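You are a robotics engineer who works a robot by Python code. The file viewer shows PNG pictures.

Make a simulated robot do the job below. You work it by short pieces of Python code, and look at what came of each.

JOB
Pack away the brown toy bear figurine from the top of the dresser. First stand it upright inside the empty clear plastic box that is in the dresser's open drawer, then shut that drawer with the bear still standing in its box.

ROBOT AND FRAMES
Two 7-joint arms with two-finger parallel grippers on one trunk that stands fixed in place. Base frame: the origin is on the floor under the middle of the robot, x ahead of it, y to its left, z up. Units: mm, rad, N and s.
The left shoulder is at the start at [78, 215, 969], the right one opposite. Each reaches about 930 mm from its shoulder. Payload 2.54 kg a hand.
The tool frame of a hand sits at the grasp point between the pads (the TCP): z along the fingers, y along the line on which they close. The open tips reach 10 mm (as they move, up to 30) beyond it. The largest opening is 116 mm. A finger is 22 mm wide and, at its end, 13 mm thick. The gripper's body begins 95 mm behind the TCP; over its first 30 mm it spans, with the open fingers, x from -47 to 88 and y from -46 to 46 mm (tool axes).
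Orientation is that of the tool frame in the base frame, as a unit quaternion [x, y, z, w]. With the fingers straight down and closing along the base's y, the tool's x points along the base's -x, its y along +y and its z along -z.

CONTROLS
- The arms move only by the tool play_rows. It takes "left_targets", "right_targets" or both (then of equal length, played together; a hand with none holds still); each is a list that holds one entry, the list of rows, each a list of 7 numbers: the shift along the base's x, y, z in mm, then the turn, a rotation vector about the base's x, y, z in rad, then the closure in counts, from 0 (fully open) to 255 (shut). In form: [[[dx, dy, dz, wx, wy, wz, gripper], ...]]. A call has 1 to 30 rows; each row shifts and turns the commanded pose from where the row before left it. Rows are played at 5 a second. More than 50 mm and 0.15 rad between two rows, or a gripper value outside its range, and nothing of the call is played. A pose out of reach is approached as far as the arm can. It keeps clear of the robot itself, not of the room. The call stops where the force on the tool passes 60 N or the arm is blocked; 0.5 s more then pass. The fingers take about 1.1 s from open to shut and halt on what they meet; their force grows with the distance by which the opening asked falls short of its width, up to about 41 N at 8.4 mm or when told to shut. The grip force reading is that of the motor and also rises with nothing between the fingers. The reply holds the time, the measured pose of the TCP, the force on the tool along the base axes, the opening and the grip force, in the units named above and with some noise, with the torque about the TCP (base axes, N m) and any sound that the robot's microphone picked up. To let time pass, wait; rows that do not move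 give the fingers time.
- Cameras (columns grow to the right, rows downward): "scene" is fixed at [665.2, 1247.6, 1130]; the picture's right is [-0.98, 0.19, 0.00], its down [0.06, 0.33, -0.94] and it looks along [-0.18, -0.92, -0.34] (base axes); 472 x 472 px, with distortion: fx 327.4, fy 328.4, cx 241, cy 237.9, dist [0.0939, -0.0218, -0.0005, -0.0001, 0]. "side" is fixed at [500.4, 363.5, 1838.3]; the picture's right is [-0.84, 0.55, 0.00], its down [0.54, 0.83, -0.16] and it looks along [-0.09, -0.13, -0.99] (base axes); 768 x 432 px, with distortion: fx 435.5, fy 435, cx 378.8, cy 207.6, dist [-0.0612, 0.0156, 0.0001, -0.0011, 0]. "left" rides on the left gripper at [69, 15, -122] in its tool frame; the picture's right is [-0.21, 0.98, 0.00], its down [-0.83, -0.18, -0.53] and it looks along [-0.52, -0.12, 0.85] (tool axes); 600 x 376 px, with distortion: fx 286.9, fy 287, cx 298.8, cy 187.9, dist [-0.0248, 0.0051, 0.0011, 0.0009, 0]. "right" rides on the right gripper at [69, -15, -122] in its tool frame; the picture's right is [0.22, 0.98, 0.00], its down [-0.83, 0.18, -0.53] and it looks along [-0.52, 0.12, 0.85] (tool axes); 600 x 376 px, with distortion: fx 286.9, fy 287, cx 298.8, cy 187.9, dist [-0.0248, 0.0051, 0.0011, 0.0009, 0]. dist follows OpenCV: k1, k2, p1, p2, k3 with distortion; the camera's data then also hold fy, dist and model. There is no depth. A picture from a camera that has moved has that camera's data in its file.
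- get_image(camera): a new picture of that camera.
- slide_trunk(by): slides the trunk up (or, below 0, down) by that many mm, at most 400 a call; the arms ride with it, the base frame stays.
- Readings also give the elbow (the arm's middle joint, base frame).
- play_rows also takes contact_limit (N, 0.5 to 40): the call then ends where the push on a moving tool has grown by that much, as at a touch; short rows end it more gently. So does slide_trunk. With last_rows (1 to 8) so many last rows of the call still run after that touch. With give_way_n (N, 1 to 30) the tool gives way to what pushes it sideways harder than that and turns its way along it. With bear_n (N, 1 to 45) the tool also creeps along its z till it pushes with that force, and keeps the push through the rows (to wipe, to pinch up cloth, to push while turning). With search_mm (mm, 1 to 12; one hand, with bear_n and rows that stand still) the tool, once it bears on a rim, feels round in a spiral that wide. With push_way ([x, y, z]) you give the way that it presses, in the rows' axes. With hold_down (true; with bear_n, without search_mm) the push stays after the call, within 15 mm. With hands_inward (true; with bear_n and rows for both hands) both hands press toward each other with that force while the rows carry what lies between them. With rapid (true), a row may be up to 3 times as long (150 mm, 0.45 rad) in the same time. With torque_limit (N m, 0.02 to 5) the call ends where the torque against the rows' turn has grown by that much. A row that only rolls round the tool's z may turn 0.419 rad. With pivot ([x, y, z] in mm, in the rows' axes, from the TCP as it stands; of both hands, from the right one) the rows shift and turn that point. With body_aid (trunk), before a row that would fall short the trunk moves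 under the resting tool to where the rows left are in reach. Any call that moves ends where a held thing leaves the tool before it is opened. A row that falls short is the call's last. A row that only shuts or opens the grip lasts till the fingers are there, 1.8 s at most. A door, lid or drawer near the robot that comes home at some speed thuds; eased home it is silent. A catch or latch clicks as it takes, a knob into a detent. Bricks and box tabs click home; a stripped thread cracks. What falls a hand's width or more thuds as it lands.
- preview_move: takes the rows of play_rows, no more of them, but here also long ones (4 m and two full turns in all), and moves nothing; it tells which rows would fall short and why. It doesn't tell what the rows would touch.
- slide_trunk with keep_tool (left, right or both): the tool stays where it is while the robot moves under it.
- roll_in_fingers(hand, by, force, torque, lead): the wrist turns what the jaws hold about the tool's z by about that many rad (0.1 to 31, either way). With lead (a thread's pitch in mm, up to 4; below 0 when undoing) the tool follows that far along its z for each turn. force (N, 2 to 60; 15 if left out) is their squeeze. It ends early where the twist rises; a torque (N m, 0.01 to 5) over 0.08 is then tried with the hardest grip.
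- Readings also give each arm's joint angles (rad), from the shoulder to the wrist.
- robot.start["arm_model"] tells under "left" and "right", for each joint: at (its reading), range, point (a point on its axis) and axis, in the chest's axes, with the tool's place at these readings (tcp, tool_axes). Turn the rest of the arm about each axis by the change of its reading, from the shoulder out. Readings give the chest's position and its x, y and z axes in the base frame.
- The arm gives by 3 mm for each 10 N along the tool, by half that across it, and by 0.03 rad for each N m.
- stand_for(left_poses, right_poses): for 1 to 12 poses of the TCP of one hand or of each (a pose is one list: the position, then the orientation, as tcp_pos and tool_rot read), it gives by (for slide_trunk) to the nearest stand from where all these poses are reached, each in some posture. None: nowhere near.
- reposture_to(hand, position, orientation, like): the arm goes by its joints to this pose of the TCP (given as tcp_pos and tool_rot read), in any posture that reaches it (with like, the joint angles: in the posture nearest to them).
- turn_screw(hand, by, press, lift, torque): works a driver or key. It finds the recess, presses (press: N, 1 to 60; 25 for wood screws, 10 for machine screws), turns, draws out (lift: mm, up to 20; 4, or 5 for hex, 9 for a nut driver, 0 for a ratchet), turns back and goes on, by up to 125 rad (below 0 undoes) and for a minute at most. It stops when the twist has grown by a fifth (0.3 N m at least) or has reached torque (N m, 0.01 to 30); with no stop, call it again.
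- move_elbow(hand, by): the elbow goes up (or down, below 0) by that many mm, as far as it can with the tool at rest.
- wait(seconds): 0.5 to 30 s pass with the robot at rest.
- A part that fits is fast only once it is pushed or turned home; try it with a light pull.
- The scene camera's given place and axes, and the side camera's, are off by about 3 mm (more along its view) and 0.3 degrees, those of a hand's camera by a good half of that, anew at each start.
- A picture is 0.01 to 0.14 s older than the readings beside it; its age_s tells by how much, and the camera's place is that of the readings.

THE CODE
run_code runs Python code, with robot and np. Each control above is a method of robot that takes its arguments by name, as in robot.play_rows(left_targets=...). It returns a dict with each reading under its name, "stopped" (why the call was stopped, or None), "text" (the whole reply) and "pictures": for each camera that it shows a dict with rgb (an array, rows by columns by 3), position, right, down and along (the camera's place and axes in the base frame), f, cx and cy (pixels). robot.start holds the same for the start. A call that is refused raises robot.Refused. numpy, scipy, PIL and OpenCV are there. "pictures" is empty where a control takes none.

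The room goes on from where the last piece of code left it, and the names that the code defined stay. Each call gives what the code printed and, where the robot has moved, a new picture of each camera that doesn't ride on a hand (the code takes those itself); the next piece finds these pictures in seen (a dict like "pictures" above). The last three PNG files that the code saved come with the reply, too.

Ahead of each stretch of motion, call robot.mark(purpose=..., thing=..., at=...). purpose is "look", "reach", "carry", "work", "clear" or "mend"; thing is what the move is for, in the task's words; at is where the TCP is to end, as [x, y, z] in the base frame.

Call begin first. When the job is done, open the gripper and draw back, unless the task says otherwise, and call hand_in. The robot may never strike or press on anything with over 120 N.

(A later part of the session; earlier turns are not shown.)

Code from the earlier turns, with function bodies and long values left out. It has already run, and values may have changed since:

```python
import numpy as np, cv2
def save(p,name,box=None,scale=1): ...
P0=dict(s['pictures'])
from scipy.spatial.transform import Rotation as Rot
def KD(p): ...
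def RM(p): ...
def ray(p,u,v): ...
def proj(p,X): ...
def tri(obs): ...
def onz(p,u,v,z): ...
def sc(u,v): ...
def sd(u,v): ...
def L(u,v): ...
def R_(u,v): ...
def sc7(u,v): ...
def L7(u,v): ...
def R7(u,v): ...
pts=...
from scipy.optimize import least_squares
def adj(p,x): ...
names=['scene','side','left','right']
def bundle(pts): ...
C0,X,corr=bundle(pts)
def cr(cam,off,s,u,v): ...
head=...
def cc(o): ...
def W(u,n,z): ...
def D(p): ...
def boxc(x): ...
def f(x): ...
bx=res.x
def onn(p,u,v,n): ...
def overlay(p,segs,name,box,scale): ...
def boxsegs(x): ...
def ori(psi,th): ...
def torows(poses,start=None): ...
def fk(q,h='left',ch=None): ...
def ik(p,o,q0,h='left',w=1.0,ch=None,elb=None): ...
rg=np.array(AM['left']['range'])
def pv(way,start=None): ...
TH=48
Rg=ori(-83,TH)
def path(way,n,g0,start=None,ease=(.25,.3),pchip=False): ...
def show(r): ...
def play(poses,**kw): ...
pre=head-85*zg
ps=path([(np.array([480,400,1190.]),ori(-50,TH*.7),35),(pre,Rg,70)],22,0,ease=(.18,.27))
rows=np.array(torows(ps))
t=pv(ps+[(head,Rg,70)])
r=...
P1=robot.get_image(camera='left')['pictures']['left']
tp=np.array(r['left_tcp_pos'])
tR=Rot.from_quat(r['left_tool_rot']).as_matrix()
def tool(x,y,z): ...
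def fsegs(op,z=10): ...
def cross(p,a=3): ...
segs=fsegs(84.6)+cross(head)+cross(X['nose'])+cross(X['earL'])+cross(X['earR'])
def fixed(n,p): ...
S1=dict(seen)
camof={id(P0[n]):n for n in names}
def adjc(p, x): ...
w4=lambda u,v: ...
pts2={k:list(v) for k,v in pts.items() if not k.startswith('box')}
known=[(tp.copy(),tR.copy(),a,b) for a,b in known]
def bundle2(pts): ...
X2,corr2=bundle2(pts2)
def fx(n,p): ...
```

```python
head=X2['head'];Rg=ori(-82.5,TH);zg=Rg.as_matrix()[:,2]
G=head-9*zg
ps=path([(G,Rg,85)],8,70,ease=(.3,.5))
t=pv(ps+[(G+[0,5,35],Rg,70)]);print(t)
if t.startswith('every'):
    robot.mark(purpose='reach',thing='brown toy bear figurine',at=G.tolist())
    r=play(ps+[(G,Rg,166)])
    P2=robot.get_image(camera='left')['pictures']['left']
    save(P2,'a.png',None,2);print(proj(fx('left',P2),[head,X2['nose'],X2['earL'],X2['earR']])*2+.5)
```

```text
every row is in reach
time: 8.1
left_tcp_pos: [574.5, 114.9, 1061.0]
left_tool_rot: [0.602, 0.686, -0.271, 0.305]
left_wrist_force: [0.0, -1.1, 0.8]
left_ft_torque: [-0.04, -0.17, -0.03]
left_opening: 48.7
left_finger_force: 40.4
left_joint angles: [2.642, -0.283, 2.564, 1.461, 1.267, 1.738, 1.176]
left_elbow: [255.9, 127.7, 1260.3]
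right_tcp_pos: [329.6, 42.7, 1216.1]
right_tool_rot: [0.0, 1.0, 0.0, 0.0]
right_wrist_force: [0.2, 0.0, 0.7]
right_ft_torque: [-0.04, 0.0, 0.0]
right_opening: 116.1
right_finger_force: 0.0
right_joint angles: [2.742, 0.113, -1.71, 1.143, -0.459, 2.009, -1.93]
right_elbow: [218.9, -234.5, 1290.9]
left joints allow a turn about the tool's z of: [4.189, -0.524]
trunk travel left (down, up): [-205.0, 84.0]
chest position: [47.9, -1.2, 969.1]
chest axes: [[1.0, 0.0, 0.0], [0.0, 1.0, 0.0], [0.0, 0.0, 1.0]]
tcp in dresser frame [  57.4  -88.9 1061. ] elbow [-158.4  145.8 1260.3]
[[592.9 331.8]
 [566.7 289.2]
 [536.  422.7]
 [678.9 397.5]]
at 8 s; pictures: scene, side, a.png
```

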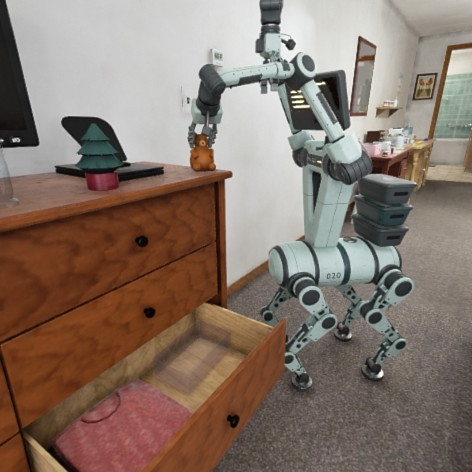

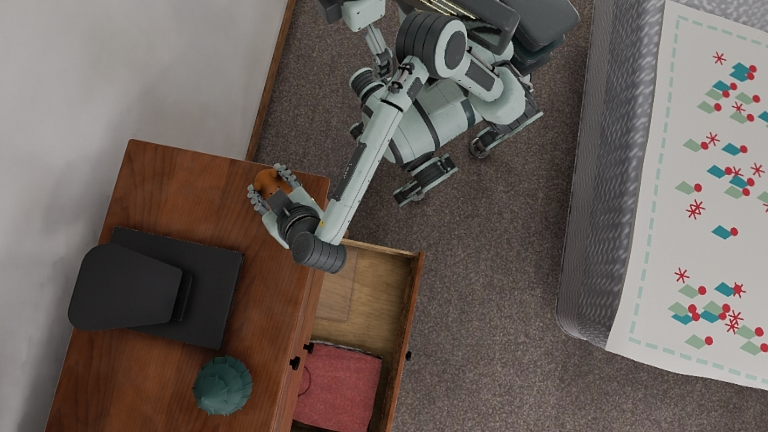

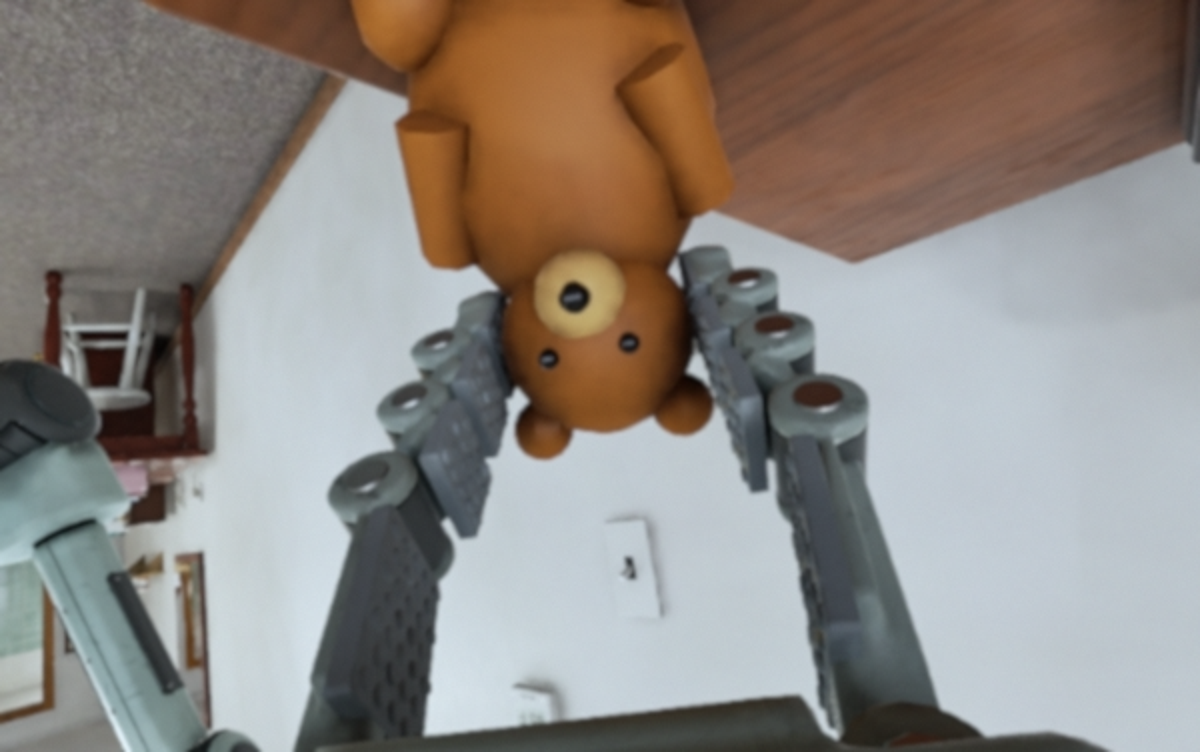

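```python
def dd(p):
    u,n,z=D(p);return np.linalg.norm([max(0,-u),max(0,n),max(0,z-960)])
def ikq3(p,o,q0,q3):
    def f(q):
        a,b,_=fk(q);return np.r_[a-p,300*(b*o.inv()).as_rotvec(),30*(q[2]-q3)]
    r=least_squares(f,np.clip(q0,rg[:,0]+1e-3,rg[:,1]-1e-3),bounds=(rg[:,0],rg[:,1]));return r.x,np.linalg.norm(r.fun[:6])
Rp=ori(-44,TH)
way=[(G+[0,4,28],Rg,166),(W(125,10,1105),ori(-74,TH),166),(W(195,105,1050),ori(-62,TH),166),(W(230,125,880),ori(-50,TH),166),(W(245,85,700),Rp,166),(W(250,50,590),Rp,166)]
ps=path(way,28,166,pchip=True,ease=(.25,.25))
for q3 in [2.55,2.0]:
    q=np.array(r['left_joint angles'])
    for p,o,g in ps[::2]:
        q,e=ikq3(p,o,q,q3);J=fk(q)[2]
        print(D(p),np.round(q,2).tolist(),round(e,1),D(J[3]),round(min(dd(a) for a in np.linspace(J[3],J[5],10))))
rows=np.array(torows(ps));print(np.linalg.norm(rows[:,:3],axis=1))
print(pv(ps+[(W(250,-8,425),Rp,166)]))
```

```text
[  57.1  -89.1 1064.4] [2.64, -0.29, 2.55, 1.45, 1.27, 1.75, 1.18] 0.0 [-161.2  144.9 1258.2] 266
[  59.1  -87.1 1086.8] [2.66, -0.27, 2.55, 1.4, 1.25, 1.77, 1.23] 0.0 [-159.   152.8 1262.7] 289
[  72.6  -68.3 1097.6] [2.69, -0.22, 2.55, 1.41, 1.21, 1.76, 1.26] 0.0 [-153.8  169.9 1271.4] 304
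[ 112.6   -8.1 1104.6] [2.76, -0.07, 2.55, 1.42, 1.06, 1.72, 1.26] 0.0 [-129.5  219.1 1286.9] 334
[ 155.6   54.5 1093.3] [2.82, 0.09, 2.55, 1.44, 0.91, 1.63, 1.27] 0.0 [-104.5  275.3 1293.6] 361
[ 192.5  103.  1054.4] [2.87, 0.24, 2.55, 1.5, 0.79, 1.48, 1.26] 0.0 [ -81.3  323.7 1289.2] 369
[211.6 116.4 997.9] [2.86, 0.31, 2.55, 1.6, 0.78, 1.32, 1.21] 0.0 [ -62.4  339.3 1280.2] 347
[224.8 123.8 920.9] [2.79, 0.39, 2.55, 1.7, 0.83, 1.14, 1.09] 0.0 [ -33.5  344.  1263.3] 319
[233.5 123.  848.5] [2.65, 0.42, 2.55, 1.76, 0.99, 1.04, 0.92] 0.0 [  -0.5  324.8 1239.4] 301
[239.8 107.9 778.7] [2.42, 0.36, 2.55, 1.75, 1.26, 1.06, 0.73] 0.0 [  31.5  268.6 1201. ] 281
[244.5  87.5 709.3] [2.17, 0.28, 2.55, 1.71, 1.55, 1.13, 0.6] 0.0 [  52.8  205.6 1143.7] 239
[247.6  70.5 650.5] [1.97, 0.21, 2.55, 1.63, 1.73, 1.2, 0.56] 0.0 [  62.4  165.  1084. ] 193
[249.3  57.6 611.7] [1.84, 0.17, 2.55, 1.55, 1.83, 1.22, 0.56] 0.0 [  63.6  145.  1042.8] 163
[249.9  50.9 592.4] [1.78, 0.15, 2.55, 1.51, 1.88, 1.23, 0.56] 0.0 [  63.   137.3 1022.4] 151
[  57.1  -89.1 1064.4] [2.53, -0.4, 2.33, 1.45, 1.44, 1.91, 1.15] 2.1 [-170.   104.5 1229.5] 267
[  59.1  -87.1 1086.8] [2.52, -0.4, 2.28, 1.39, 1.47, 1.97, 1.19] 1.9 [-168.3  103.8 1228.5] 287
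[  72.6  -68.3 1097.6] [2.51, -0.4, 2.19, 1.41, 1.49, 2.01, 1.2] 0.7 [-165.8  102.7 1227. ] 294
[ 112.6   -8.1 1104.6] [2.54, -0.28, 2.15, 1.42, 1.39, 2.01, 1.15] 0.6 [-138.9  131.8 1243.4] 321
[ 155.6   54.5 1093.3] [2.52, -0.18, 2.05, 1.44, 1.34, 2.01, 1.08] 0.2 [-107.3  151.5 1245.6] 333
[ 192.5  103.  1054.4] [2.48, -0.09, 2.0, 1.5, 1.32, 1.94, 1.0] 0.0 [ -77.4  166.2 1240.7] 332
[211.6 116.4 997.9] [2.41, -0.07, 2.0, 1.6, 1.36, 1.84, 0.93] 0.0 [ -58.2  159.5 1225. ] 311
[224.8 123.8 920.9] [2.28, -0.05, 2.0, 1.7, 1.48, 1.77, 0.82] 0.0 [ -32.   139.4 1190.1] 268
[233.5 123.  848.5] [2.1, -0.06, 2.0, 1.76, 1.65, 1.75, 0.74] 0.0 [  -8.5  114.2 1139.5] 213
[239.8 107.9 778.7] [1.9, -0.09, 2.0, 1.75, 1.87, 1.76, 0.72] 0.0 [   3.1   86.2 1073.6] 143
[244.5  87.5 709.3] [1.7, -0.14, 2.0, 1.71, 2.09, 1.75, 0.76] 0.0 [   1.2   65.7 1004.8] 80
[247.6  70.5 650.5] [1.54, -0.16, 2.0, 1.63, 2.25, 1.72, 0.79] 0.0 [ -3.   60.3 950.7] 60
[249.3  57.6 611.7] [1.45, -0.16, 2.0, 1.55, 2.34, 1.68, 0.81] 0.0 [ -7.3  61.  918.3] 61
[249.9  50.9 592.4] [1.41, -0.16, 2.0, 1.51, 2.38, 1.66, 0.83] 0.0 [ -9.5  62.5 903.2] 63
[ 3.   9.5 13.1  8.3 18.1 31.6 41.  37.2 40.1 40.3 32.6 27.2 34.1 38.7
 39.9 37.8 35.2 35.6 36.1 36.4 36.1 33.1 28.1 23.  17.9 12.8  7.7  2.6]
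every row is in reach
at 8 s; pictures: scene, side
```

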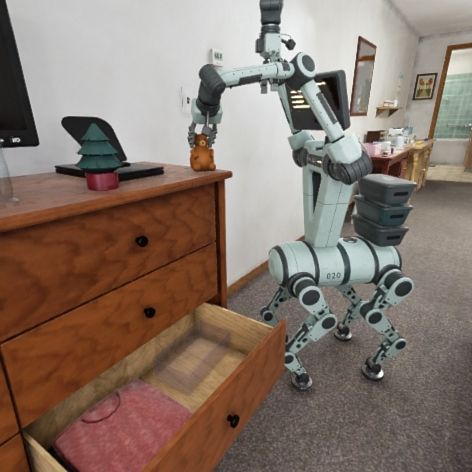

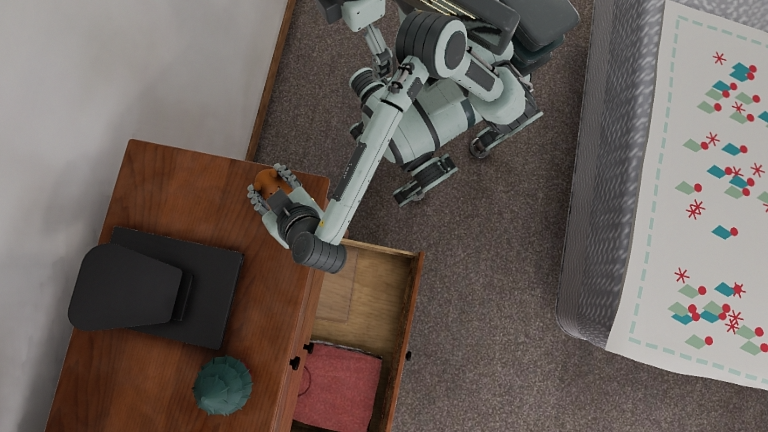

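```python
way=[(G+[0,5,26],Rg,166),(W(125,20,1105),ori(-74,TH),166),(W(195,125,1045),ori(-62,TH),166),(W(232,150,820),ori(-52,TH),166)]
ps=path(way,20,166,pchip=True,ease=(.3,.25))
rows=np.array(torows(ps));print(np.linalg.norm(rows[:,:3],axis=1))
t=pv(ps+[(W(250,90,620),Rp,166),(W(250,-8,425),Rp,166)]);print(t)
if t.startswith('every'):
    robot.mark(purpose='carry',thing='brown toy bear figurine',at=W(250,-4,429).tolist())
    r=play(ps)
    P3=robot.get_image(camera='left')['pictures']['left']
    save(P3,'a.png',None,2)
```

```text
[ 3.5 10.9 12.4 12.  25.1 39.1 41.9 36.7 41.4 39.7 30.9 25.5 29.5 33.5
 37.2 36.6 30.4 22.7 14.   4.7]
every row is in reach
time: 12.5
left_tcp_pos: [527.9, 407.9, 819.2]
left_tool_rot: [0.401, 0.821, -0.178, 0.366]
left_wrist_force: [-0.8, 0.0, -3.5]
left_ft_torque: [0.0, 0.0, 0.02]
left_opening: 48.7
left_finger_force: 39.7
left_joint angles: [2.393, 0.248, 2.325, 1.738, 1.274, 1.358, 0.675]
left_elbow: [315.9, 315.8, 1205.8]
right_tcp_pos: [330.1, 43.0, 1216.0]
right_tool_rot: [0.0, 1.0, 0.0, 0.0]
right_wrist_force: [0.2, 0.2, 0.6]
right_ft_torque: [0.0, 0.0, -0.01]
right_opening: 116.1
right_finger_force: 0.0
right_joint angles: [2.742, 0.113, -1.71, 1.141, -0.459, 2.011, -1.93]
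right_elbow: [218.9, -234.5, 1290.9]
left joints allow a turn about the tool's z of: [3.84, -2.269]
trunk travel left (down, up): [-205.0, 84.0]
chest position: [48.2, -1.0, 968.6]
chest axes: [[1.0, 0.0, -0.0004], [0.0, 1.0, -0.0003], [0.0004, 0.0003, 1.0]]
tcp in dresser frame [232.1 150.9 819.2] elbow [  17.2  236.1 1205.8]
at 13 s; pictures: scene, side, a.png
```

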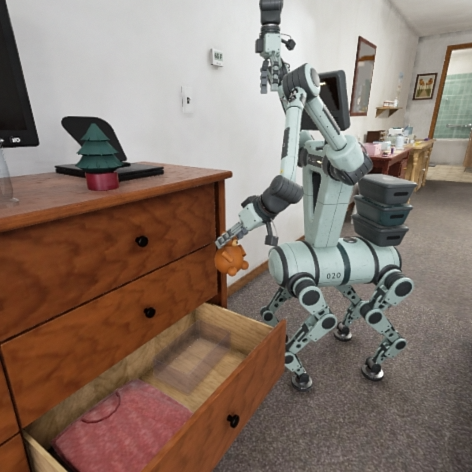

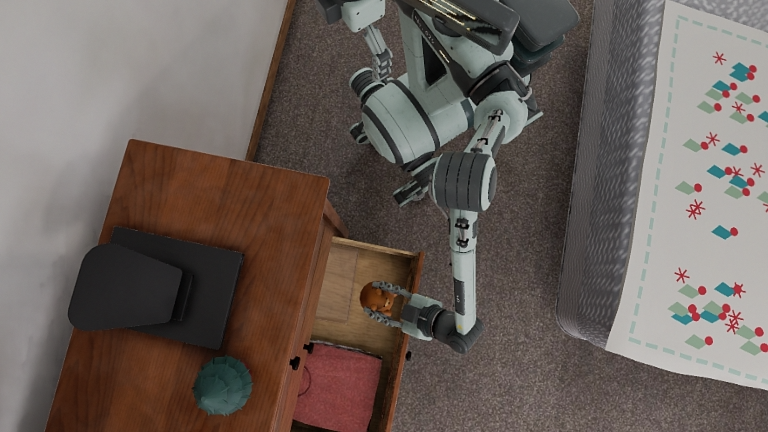

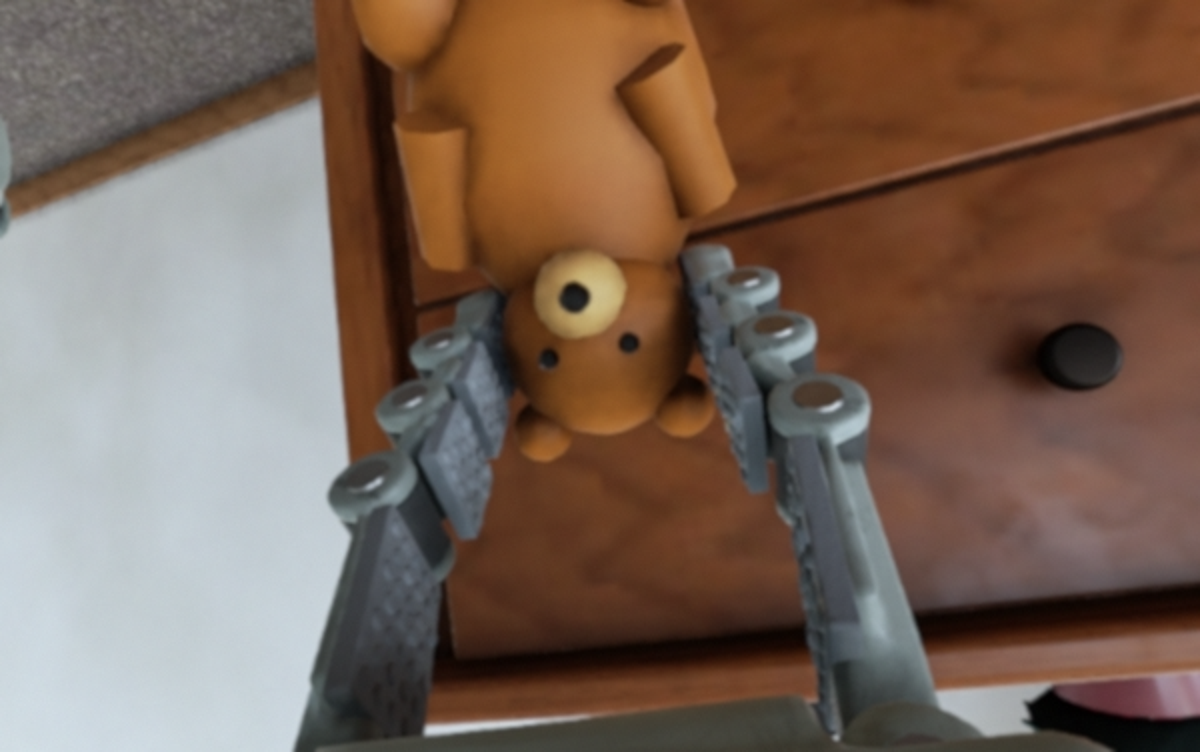

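```python
q=np.array([2.642, -0.283, 2.564, 1.461, 1.267, 1.738, 1.176])
for p,o,g in ps: q,e=ik(p,o,q)
print('min-norm prediction',np.round(q,2).tolist())
def c2(o): return (fx(camof[id(o[0])],o[0]),)+o[1:]
bp={k:[c2(o) for o in v] for k,v in pts.items() if k.startswith('box')}
bp['box_far_back_top']=[c2(sc7(160,482))];bp['box_near_back_top']=[c2(sc7(482,205))]
def f(x):
    c=boxc(x);return np.concatenate([proj(p,c[k])[0]-[u,v] for k in bp for p,u,v in bp[k]])
bx=least_squares(f,bx,loss='soft_l1').x
for k,v in boxc(bx).items(): print(k,D(v))
F3=fx('left',P3)
print('knob',D(tri([cr(F3,(0,0),2,1082,356)]+[c2(o) for o in pts['k2']])[0]))
Xc,e=tri([cr(F3,(0,0),2,415,308),c2(sc(540,603)),c2(L(418,354))]);print('gap corner',D(Xc),e)
for n_ in(-24,-27,-30):
    print([D(onn(*c2(o),n_))[2].round() for o in [sc7(0,447),sc7(612,35),sc7(300,243),L7(115,732),L7(800,1100)]])
Rp=ori(-44,TH)
way2=[(W(245,120,680),ori(-47,TH),166),(W(255,55,575),Rp,166),(W(255,20,515),Rp,166),(W(255,-3,480),Rp,166),(W(255,-3,428),Rp,166)]
ps2=path(way2,20,166,pchip=True)
q=np.array(r['left_joint angles'])
for p,o,g in ps2:
    q,e=ik(p,o,q);J=fk(q)[2];print(D(p),np.round(q,2).tolist(),round(e,1),D(J[3]),round(min(dd(a) for a in np.linspace(J[3],J[5],10))))
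save(seen['scene'],'a.png',(190,160,320,290),8)
save(seen['side'],'b.png',(330,130,530,370),5)
```

```text
min-norm prediction [2.4, 0.26, 2.33, 1.74, 1.26, 1.35, 0.68]
box_far_front_top [343.8  66.6 397.9]
box_far_front_bot [343.8  66.6 322.3]
box_far_back_top [352.2 -76.4 397.9]
box_far_back_bot [352.2 -76.4 322.3]
box_near_front_top [103.5  52.6 397.9]
box_near_front_bot [103.5  52.6 322.3]
box_near_back_top [111.8 -90.5 397.9]
box_near_back_bot [111.8 -90.5 322.3]
knob [405.4  -3.6 832.1]
gap corner [ 81.2 -21.3 727.5] [[0.6, 0.3], [-0.1, -0.0], [-0.1, -0.4]]
[np.float64(519.0), np.float64(513.0), np.float64(517.0), np.float64(518.0), np.float64(514.0)]
[np.float64(516.0), np.float64(511.0), np.float64(515.0), np.float64(512.0), np.float64(508.0)]
[np.float64(513.0), np.float64(508.0), np.float64(512.0), np.float64(506.0), np.float64(503.0)]
[232.3 149.9 816.9] [2.39, 0.25, 2.33, 1.74, 1.28, 1.36, 0.67] 0.0 [  17.9  234.5 1203.6] 307
[233.1 149.3 807.7] [2.37, 0.26, 2.34, 1.74, 1.29, 1.34, 0.66] 0.0 [  22.3  234.4 1199. ] 304
[234.5 147.8 792.5] [2.34, 0.28, 2.36, 1.73, 1.31, 1.32, 0.64] 0.0 [  29.3  234.  1191.1] 299
[236.5 144.7 771.5] [2.3, 0.3, 2.39, 1.73, 1.34, 1.29, 0.61] 0.0 [  38.8  233.1 1179.4] 292
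[238.9 139.2 745.2] [2.25, 0.32, 2.43, 1.72, 1.38, 1.25, 0.59] 0.0 [  50.   231.2 1163.7] 282
[241.6 131.6 716.7] [2.19, 0.34, 2.48, 1.7, 1.43, 1.22, 0.56] 0.0 [  61.3  228.6 1145.3] 271
[244.1 123.  689.1] [2.13, 0.36, 2.53, 1.68, 1.48, 1.18, 0.53] 0.0 [  71.2  225.4 1126.2] 260
[246.9 112.7 662.5] [2.05, 0.35, 2.57, 1.64, 1.54, 1.16, 0.51] 0.0 [  78.6  216.6 1104.4] 245
[250.   97.9 637.2] [1.95, 0.3, 2.57, 1.6, 1.65, 1.2, 0.51] 0.0 [  79.1  191.1 1076. ] 216
[252.9  80.6 612.5] [1.86, 0.25, 2.57, 1.54, 1.75, 1.22, 0.53] 0.0 [  76.6  168.7 1047.7] 187
[254.7  63.1 587.7] [1.77, 0.2, 2.57, 1.49, 1.84, 1.22, 0.55] 0.0 [  72.1  150.7 1020.1] 162
[255.   47.6 562.3] [1.69, 0.16, 2.57, 1.43, 1.91, 1.22, 0.57] 0.0 [ 67.3 137.8 992.9] 142
[255.   32.8 536.5] [1.61, 0.14, 2.57, 1.35, 1.97, 1.21, 0.59] 0.0 [ 62.4 129.3 965.6] 129
[255.   17.2 511.1] [1.53, 0.12, 2.57, 1.27, 2.02, 1.19, 0.62] 0.0 [ 57.  123.9 939. ] 124
[255.   -0.7 488.7] [1.47, 0.1, 2.57, 1.18, 2.06, 1.16, 0.66] 0.0 [ 50.8 120.5 915.4] 120
[255.   -3.  468.5] [1.41, 0.1, 2.57, 1.11, 2.08, 1.15, 0.67] 0.0 [ 49.2 124.4 895.1] 124
[255.   -3.  451.5] [1.35, 0.11, 2.57, 1.05, 2.1, 1.14, 0.68] 0.0 [ 47.9 129.6 878. ] 130
[255.   -3.  438.6] [1.32, 0.12, 2.57, 1.0, 2.11, 1.13, 0.69] 0.0 [ 46.7 134.3 865. ] 134
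[255.   -3.  430.7] [1.29, 0.12, 2.57, 0.96, 2.12, 1.12, 0.7] 0.0 [ 45.8 137.6 856.8] 138
[255.  -3. 428.] [1.28, 0.12, 2.57, 0.95, 2.12, 1.12, 0.7] 0.0 [ 45.5 138.8 854. ] 139
at 13 s; pictures: a.png, b.png
```

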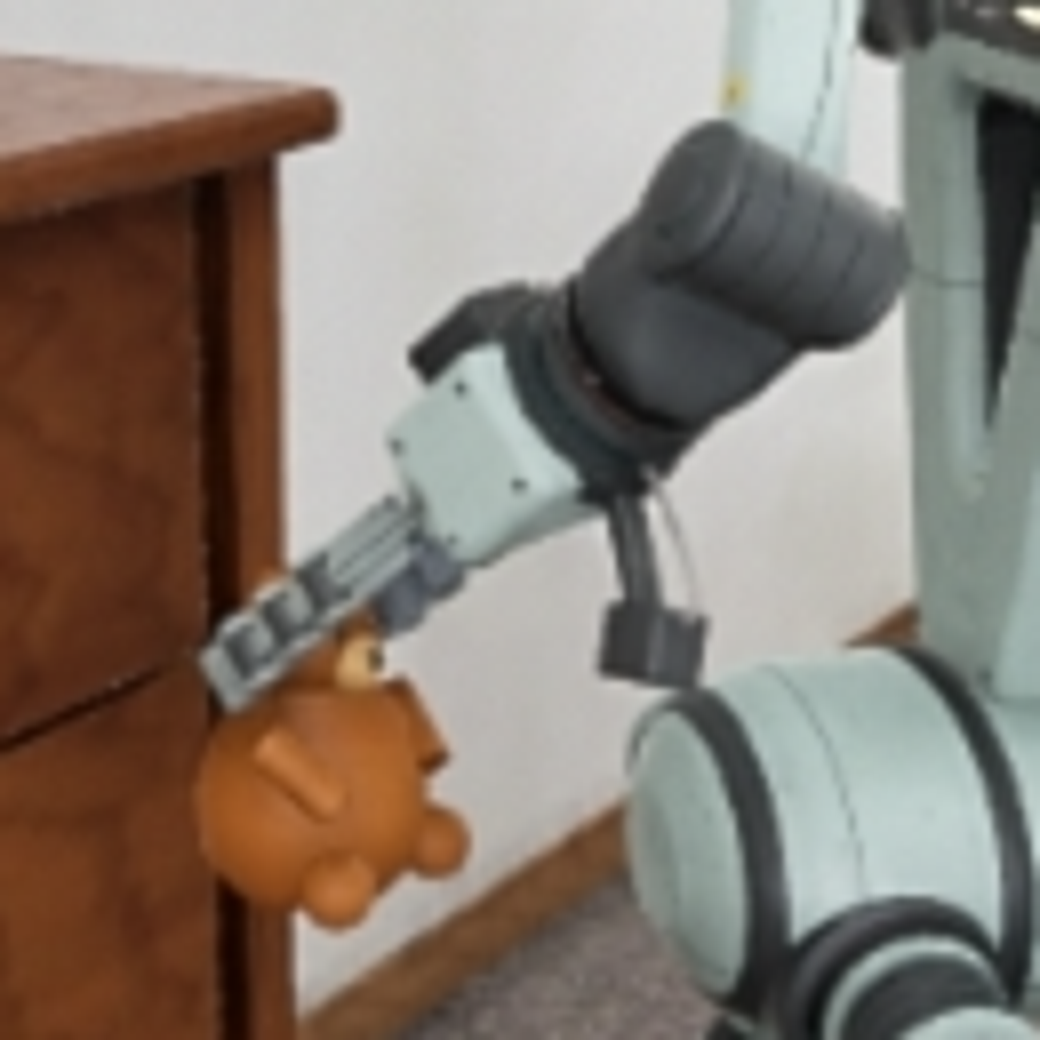

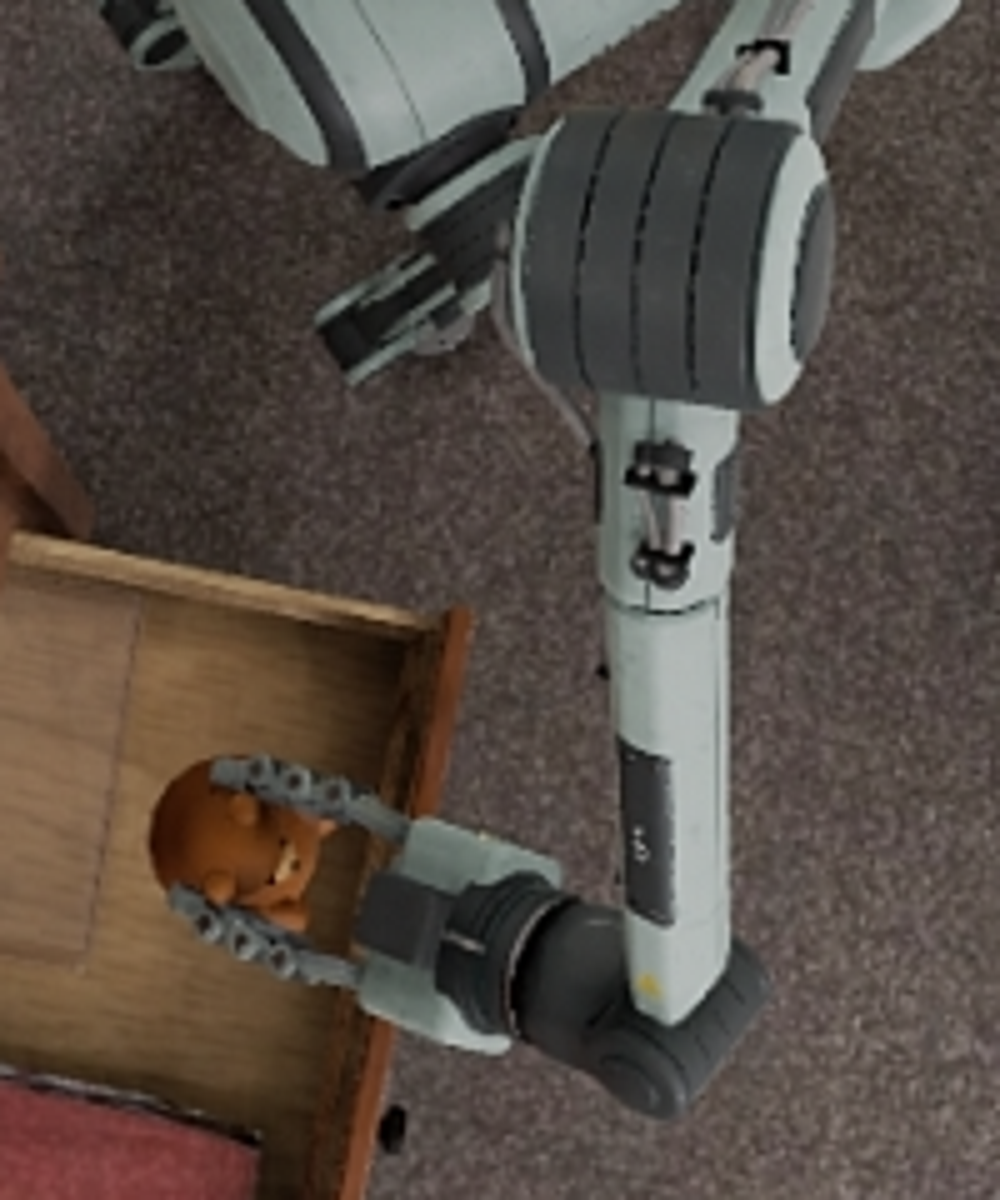

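```python
a_=np.linspace(0,2*np.pi,90)
def ell(n,z,a,b): return np.c_[n+a*np.cos(a_),z+b*np.sin(a_)]
b_=ell(-7,-64,39.5,46);b_[:,1]=np.maximum(b_[:,1],-102)
prof=np.r_[ell(-7,-5,24.3,24.3),ell(-7,16,7,7),b_,ell(29.5,-87,14,14),ell(29,-50,8,8),np.linspace([-27,-9],[60,69],40),np.linspace([-27,-9],[-12,-26],10)]
def clr(n,z):
    P=prof+[n,z]
    e=np.hypot(np.maximum(P[:,0]+23,0),np.maximum(518-P[:,1],0)).min()
    f_=np.hypot(np.maximum(abs(P[:,0]-61)-1.5,0),np.maximum(P[:,1]-402,0)).min()
    return e,f_
for z in range(590,460,-10):
    n=max(np.arange(-10,70),key=lambda n:min(clr(n,z)));print(z,n,np.array(clr(n,z)))
```

```text
590 69 [45.5 86. ]
580 69 [45.5 76. ]
570 69 [46.3 66. ]
560 69 [47.9 56. ]
550 65 [46.8 46. ]
540 49 [36.1 36. ]
530 37 [28.7 27.1]
520 38 [29.8 17.4]
510 17 [11.2 10.7]
500 9 [9.7 9.7]
490 2 [13.3 14. ]
480 -3 [18.6 19. ]
470 -10 [25.6 26. ]
at 13 s; pictures: none, as the robot has not moved
```

```python
Rp=ori(-43.5,TH)
way2=[(W(245,115,680),ori(-47,TH),166),(W(254,58,580),Rp,166),(W(255,30,530),Rp,166)]
ps=path(way2,13,166,pchip=True,ease=(.3,.45))
t=pv(ps+[(W(255,-3,480),Rp,166),(W(255,-3,420),Rp,166)]);print(t)
if t.startswith('every'):
    r=play(ps)
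    P4=robot.get_image(camera='left')['pictures']['left']
    segs=boxsegs(bx)+[(W(80,-23,518),W(730,-23,518))]
    overlay(fx('left',P4),segs,'a.png',(0,0,600,376),2)
    overlay(fx('scene',robot.get_image(camera='scene')['pictures']['scene']),segs,'b.png',(120,260,280,420),7)
    overlay(fx('right',robot.get_image(camera='right')['pictures']['right']),segs,'c.png',(310,70,450,220),7)
```

```text
every row is in reach
time: 15.6
left_tcp_pos: [630.1, 337.8, 528.9]
left_tool_rot: [0.338, 0.849, -0.152, 0.378]
left_wrist_force: [0.4, 0.6, -3.2]
left_ft_torque: [0.06, 0.01, -0.03]
left_opening: 48.7
left_finger_force: 39.8
left_joint angles: [1.433, -0.047, 2.267, 1.337, 2.26, 1.415, 0.73]
left_elbow: [420.8, 213.4, 908.1]
right_tcp_pos: [330.0, 42.9, 1216.0]
right_tool_rot: [0.0, 1.0, 0.0, 0.0]
right_wrist_force: [0.7, 0.0, 0.4]
right_ft_torque: [-0.01, 0.01, -0.01]
right_opening: 116.1
right_finger_force: 0.1
right_joint angles: [2.742, 0.113, -1.71, 1.143, -0.457, 2.009, -1.93]
right_elbow: [218.9, -234.5, 1290.9]
left joints allow a turn about the tool's z of: [4.014, -2.269]
trunk travel left (down, up): [-205.0, 84.0]
chest position: [48.1, -1.1, 968.9]
chest axes: [[1.0, 0.0, -0.0003], [0.0, 1.0, -0.0002], [0.0003, 0.0002, 1.0]]
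tcp in dresser frame [254.5  29.  528.9] elbow [ 18.7  89.5 908.1]
at 16 s; pictures: scene, side, a.png, b.png, c.png
```

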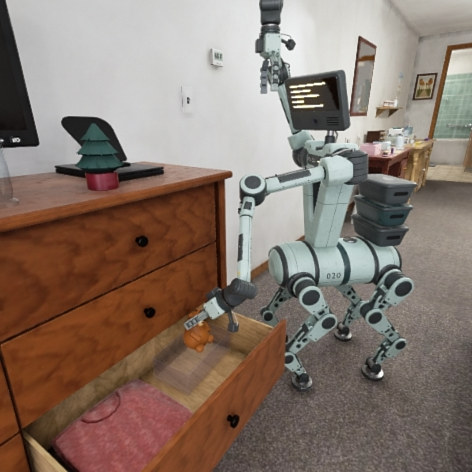

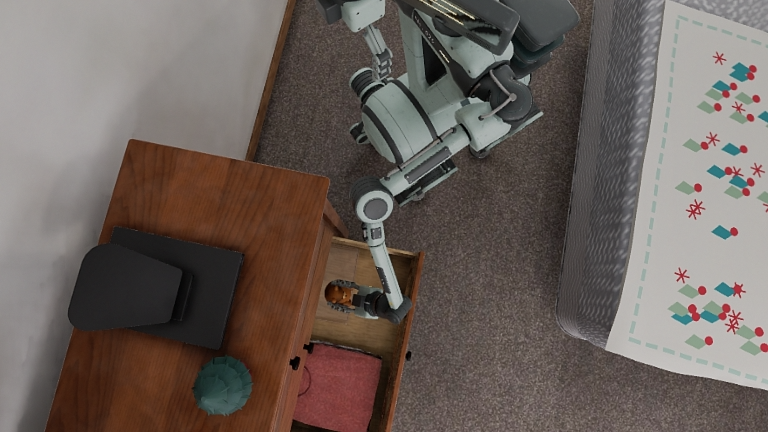

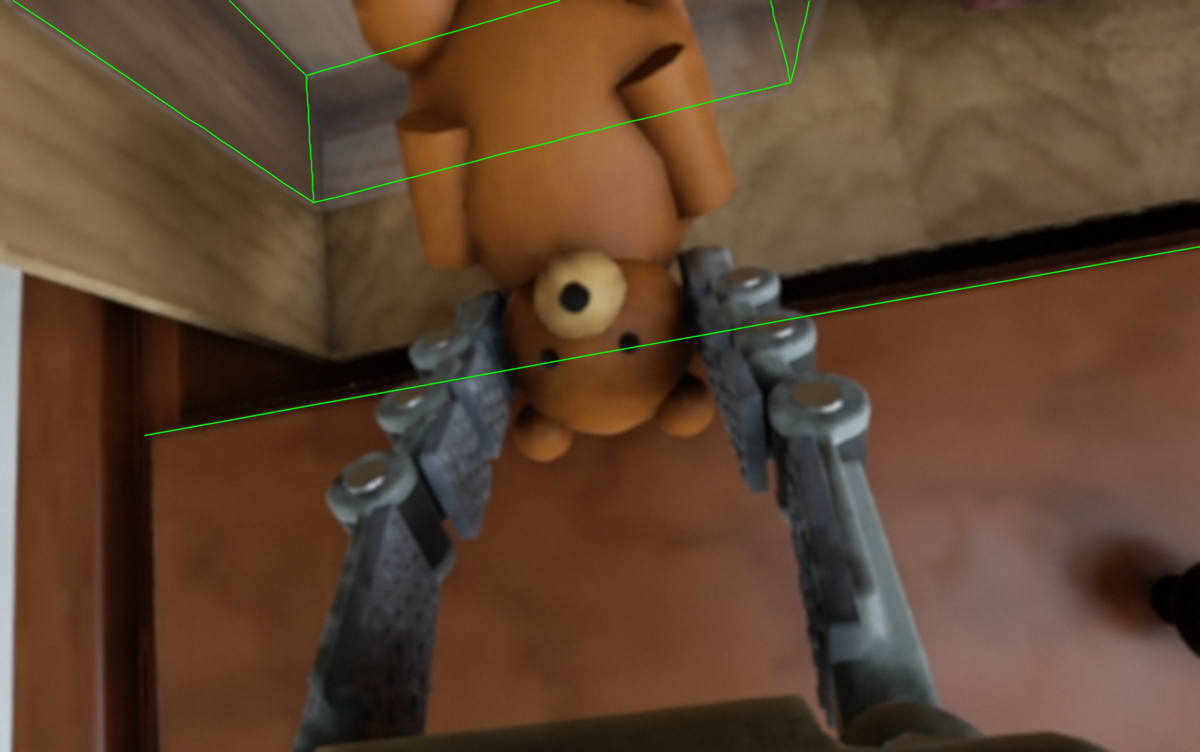

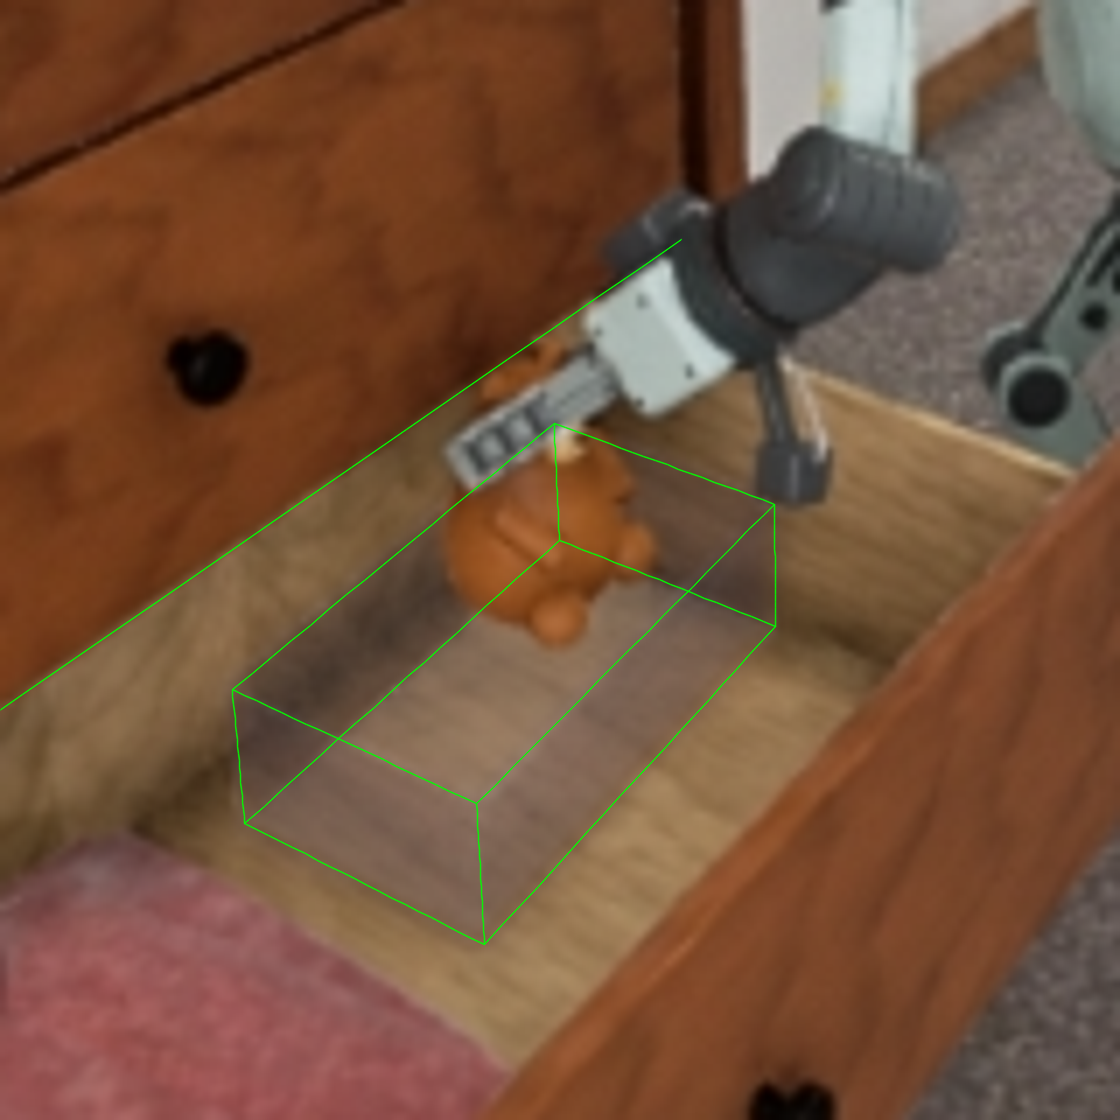

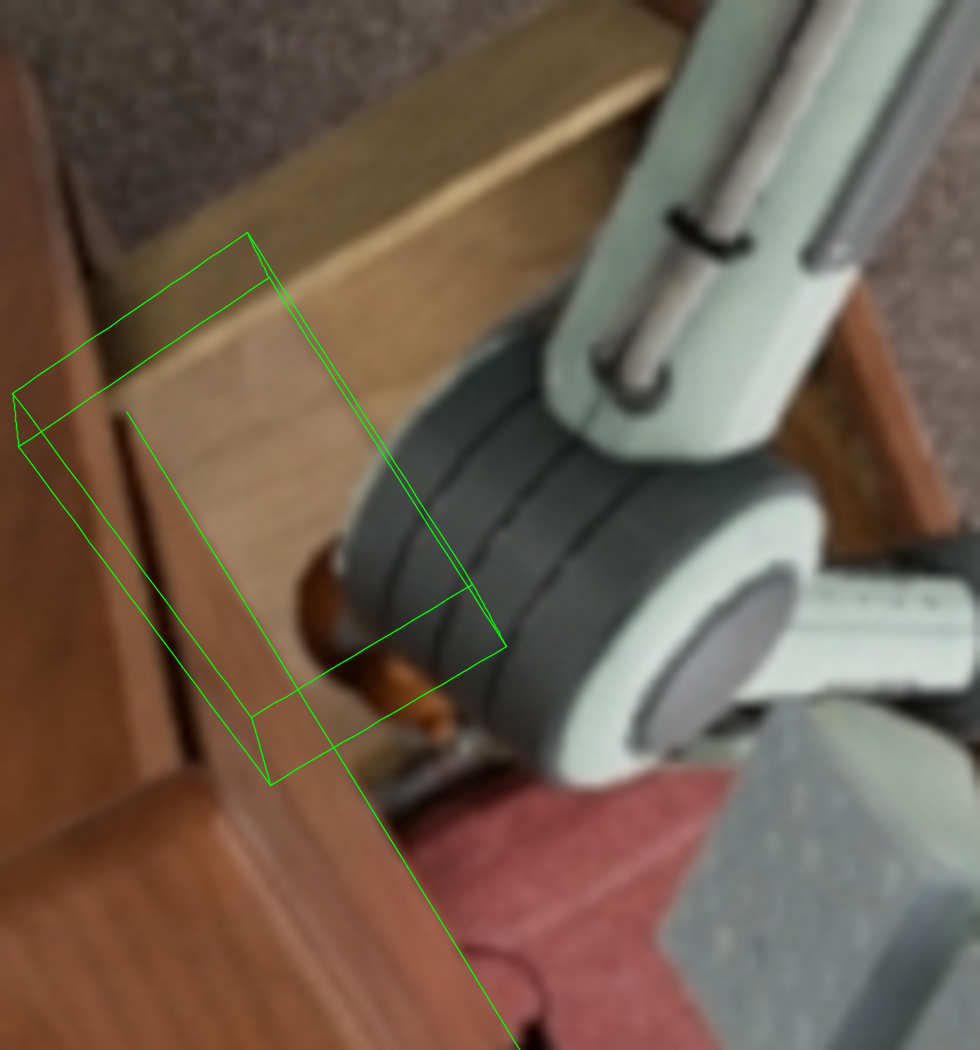

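```python
way3=[(W(255,18,512),Rp,166),(W(255,9,500),Rp,166),(W(255,1,487),Rp,166),(W(255,-2,470),Rp,166),(W(255,-2,436),Rp,166)]
ps=path(way3,20,166,pchip=True,ease=(.05,.0))+[(W(255,-2,436-2*i),Rp,166) for i in range(1,11)]
r=play(ps,contact_limit=3)
P5=robot.get_image(camera='left')['pictures']['left']
overlay(fx('left',P5),segs,'a.png',(0,0,600,376),2)
overlay(fx('scene',robot.get_image(camera='scene')['pictures']['scene']),segs,'b.png',(120,260,280,420),7)
```

```text
time: 22.1
left_tcp_pos: [651.0, 315.0, 415.5]
left_tool_rot: [0.339, 0.848, -0.154, 0.379]
left_wrist_force: [0.4, -0.4, -2.7]
left_ft_torque: [-0.03, -0.1, -0.02]
left_opening: 48.7
left_finger_force: 40.0
left_joint angles: [1.154, 0.021, 2.278, 0.911, 2.389, 1.223, 0.812]
left_elbow: [392.7, 238.3, 813.8]
right_tcp_pos: [329.9, 42.9, 1216.1]
right_tool_rot: [0.0, 1.0, 0.0, 0.0]
right_wrist_force: [0.7, -0.2, -0.2]
right_ft_torque: [-0.02, 0.03, 0.03]
right_opening: 116.1
right_finger_force: 0.0
right_joint angles: [2.742, 0.112, -1.71, 1.136, -0.457, 2.012, -1.932]
right_elbow: [215.1, -233.1, 1287.1]
left joints allow a turn about the tool's z of: [4.014, -2.269]
trunk travel left (down, up): [-205.0, 84.0]
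chest position: [48.4, 0.5, 967.1]
chest axes: [[1.0, 0.0, -0.0002], [0.0, 1.0, -0.0001], [0.0002, 0.0001, 1.0]]
tcp in dresser frame [253.1  -1.9 415.5] elbow [ 16.5 127.  813.8]
at 22 s; pictures: scene, side, a.png, b.png
```

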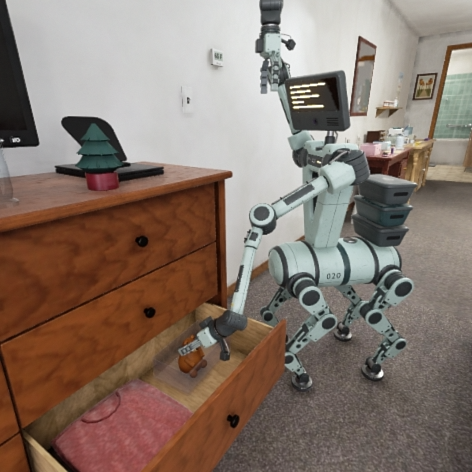

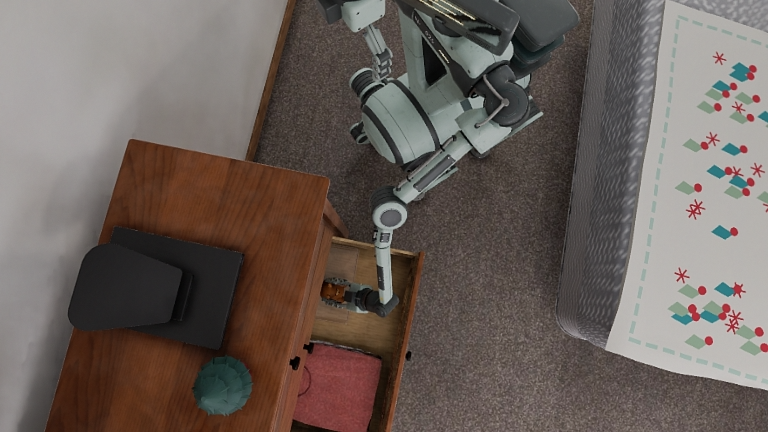

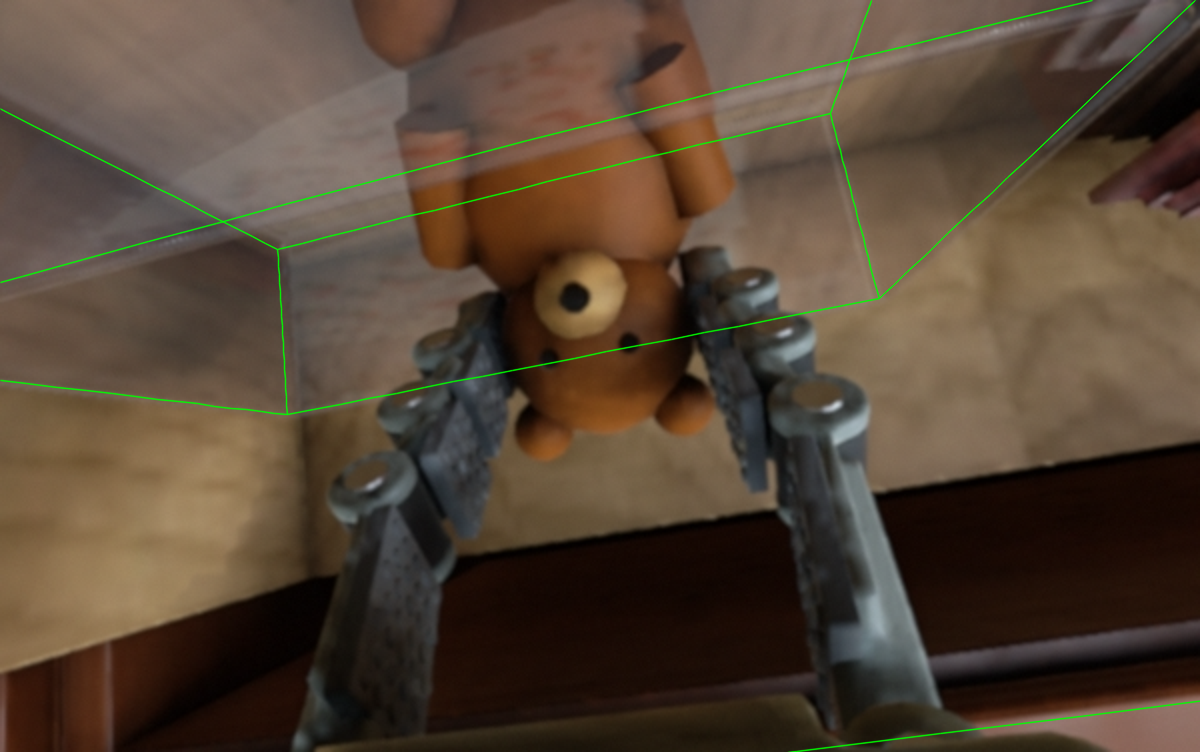

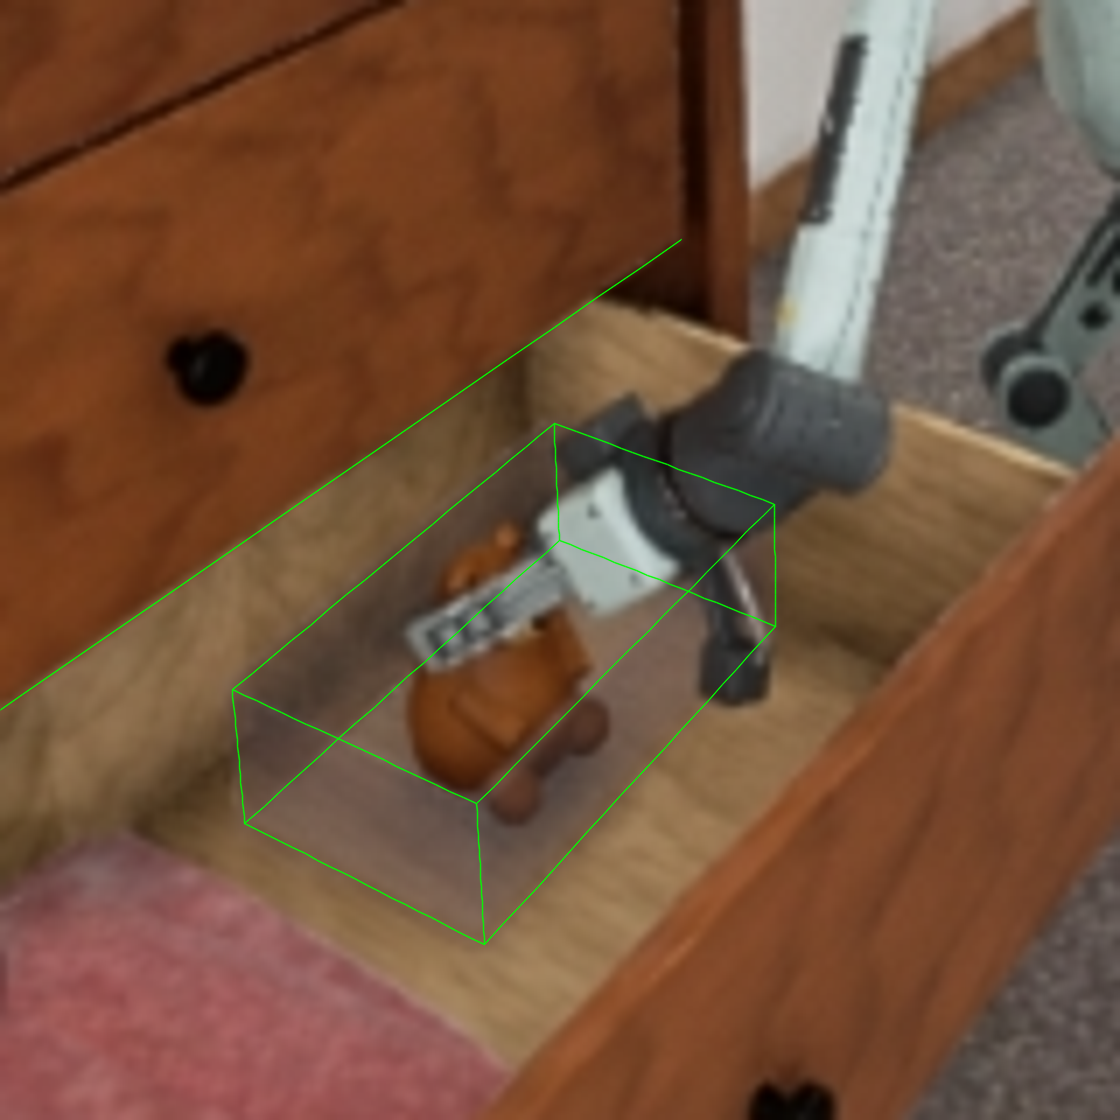

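```python
ps=[(W(255,-2,416-1.2*i),Rp,166) for i in range(1,11)]
r=play(ps,contact_limit=2.5)
P6=robot.get_image(camera='left')['pictures']['left']
overlay(fx('left',P6),segs,'a.png',(0,0,600,376),2)
```

```text
time: 23.1
left_tcp_pos: [653.3, 316.8, 415.6]
left_tool_rot: [0.338, 0.848, -0.153, 0.378]
left_wrist_force: [0.0, 0.2, -1.6]
left_ft_torque: [0.05, -0.03, -0.01]
left_opening: 48.7
left_finger_force: 39.4
left_joint angles: [1.154, 0.023, 2.276, 0.911, 2.388, 1.222, 0.813]
left_elbow: [392.7, 238.3, 813.8]
right_tcp_pos: [329.9, 42.7, 1216.1]
right_tool_rot: [0.0, 1.0, 0.0, 0.0]
right_wrist_force: [-0.2, 0.1, 0.4]
right_ft_torque: [0.02, -0.01, 0.01]
right_opening: 116.1
right_finger_force: 0.1
right_joint angles: [2.742, 0.112, -1.71, 1.136, -0.457, 2.012, -1.932]
right_elbow: [215.1, -233.1, 1287.1]
left joints allow a turn about the tool's z of: [4.014, -2.269]
trunk travel left (down, up): [-205.0, 84.0]
chest position: [48.4, 0.5, 967.0]
chest axes: [[1.0, 0.0, -0.0002], [0.0, 1.0, -0.0001], [0.0002, 0.0001, 1.0]]
stopped in row 2 (left hand): the force on the tool changed by as much as was asked; the commanded pose now lies on the row's line, as far along as the tool got
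tcp in dresser frame [256.   -2.2 415.6] elbow [ 16.5 127.  813.8]
at 23 s; pictures: scene, side, a.png
```

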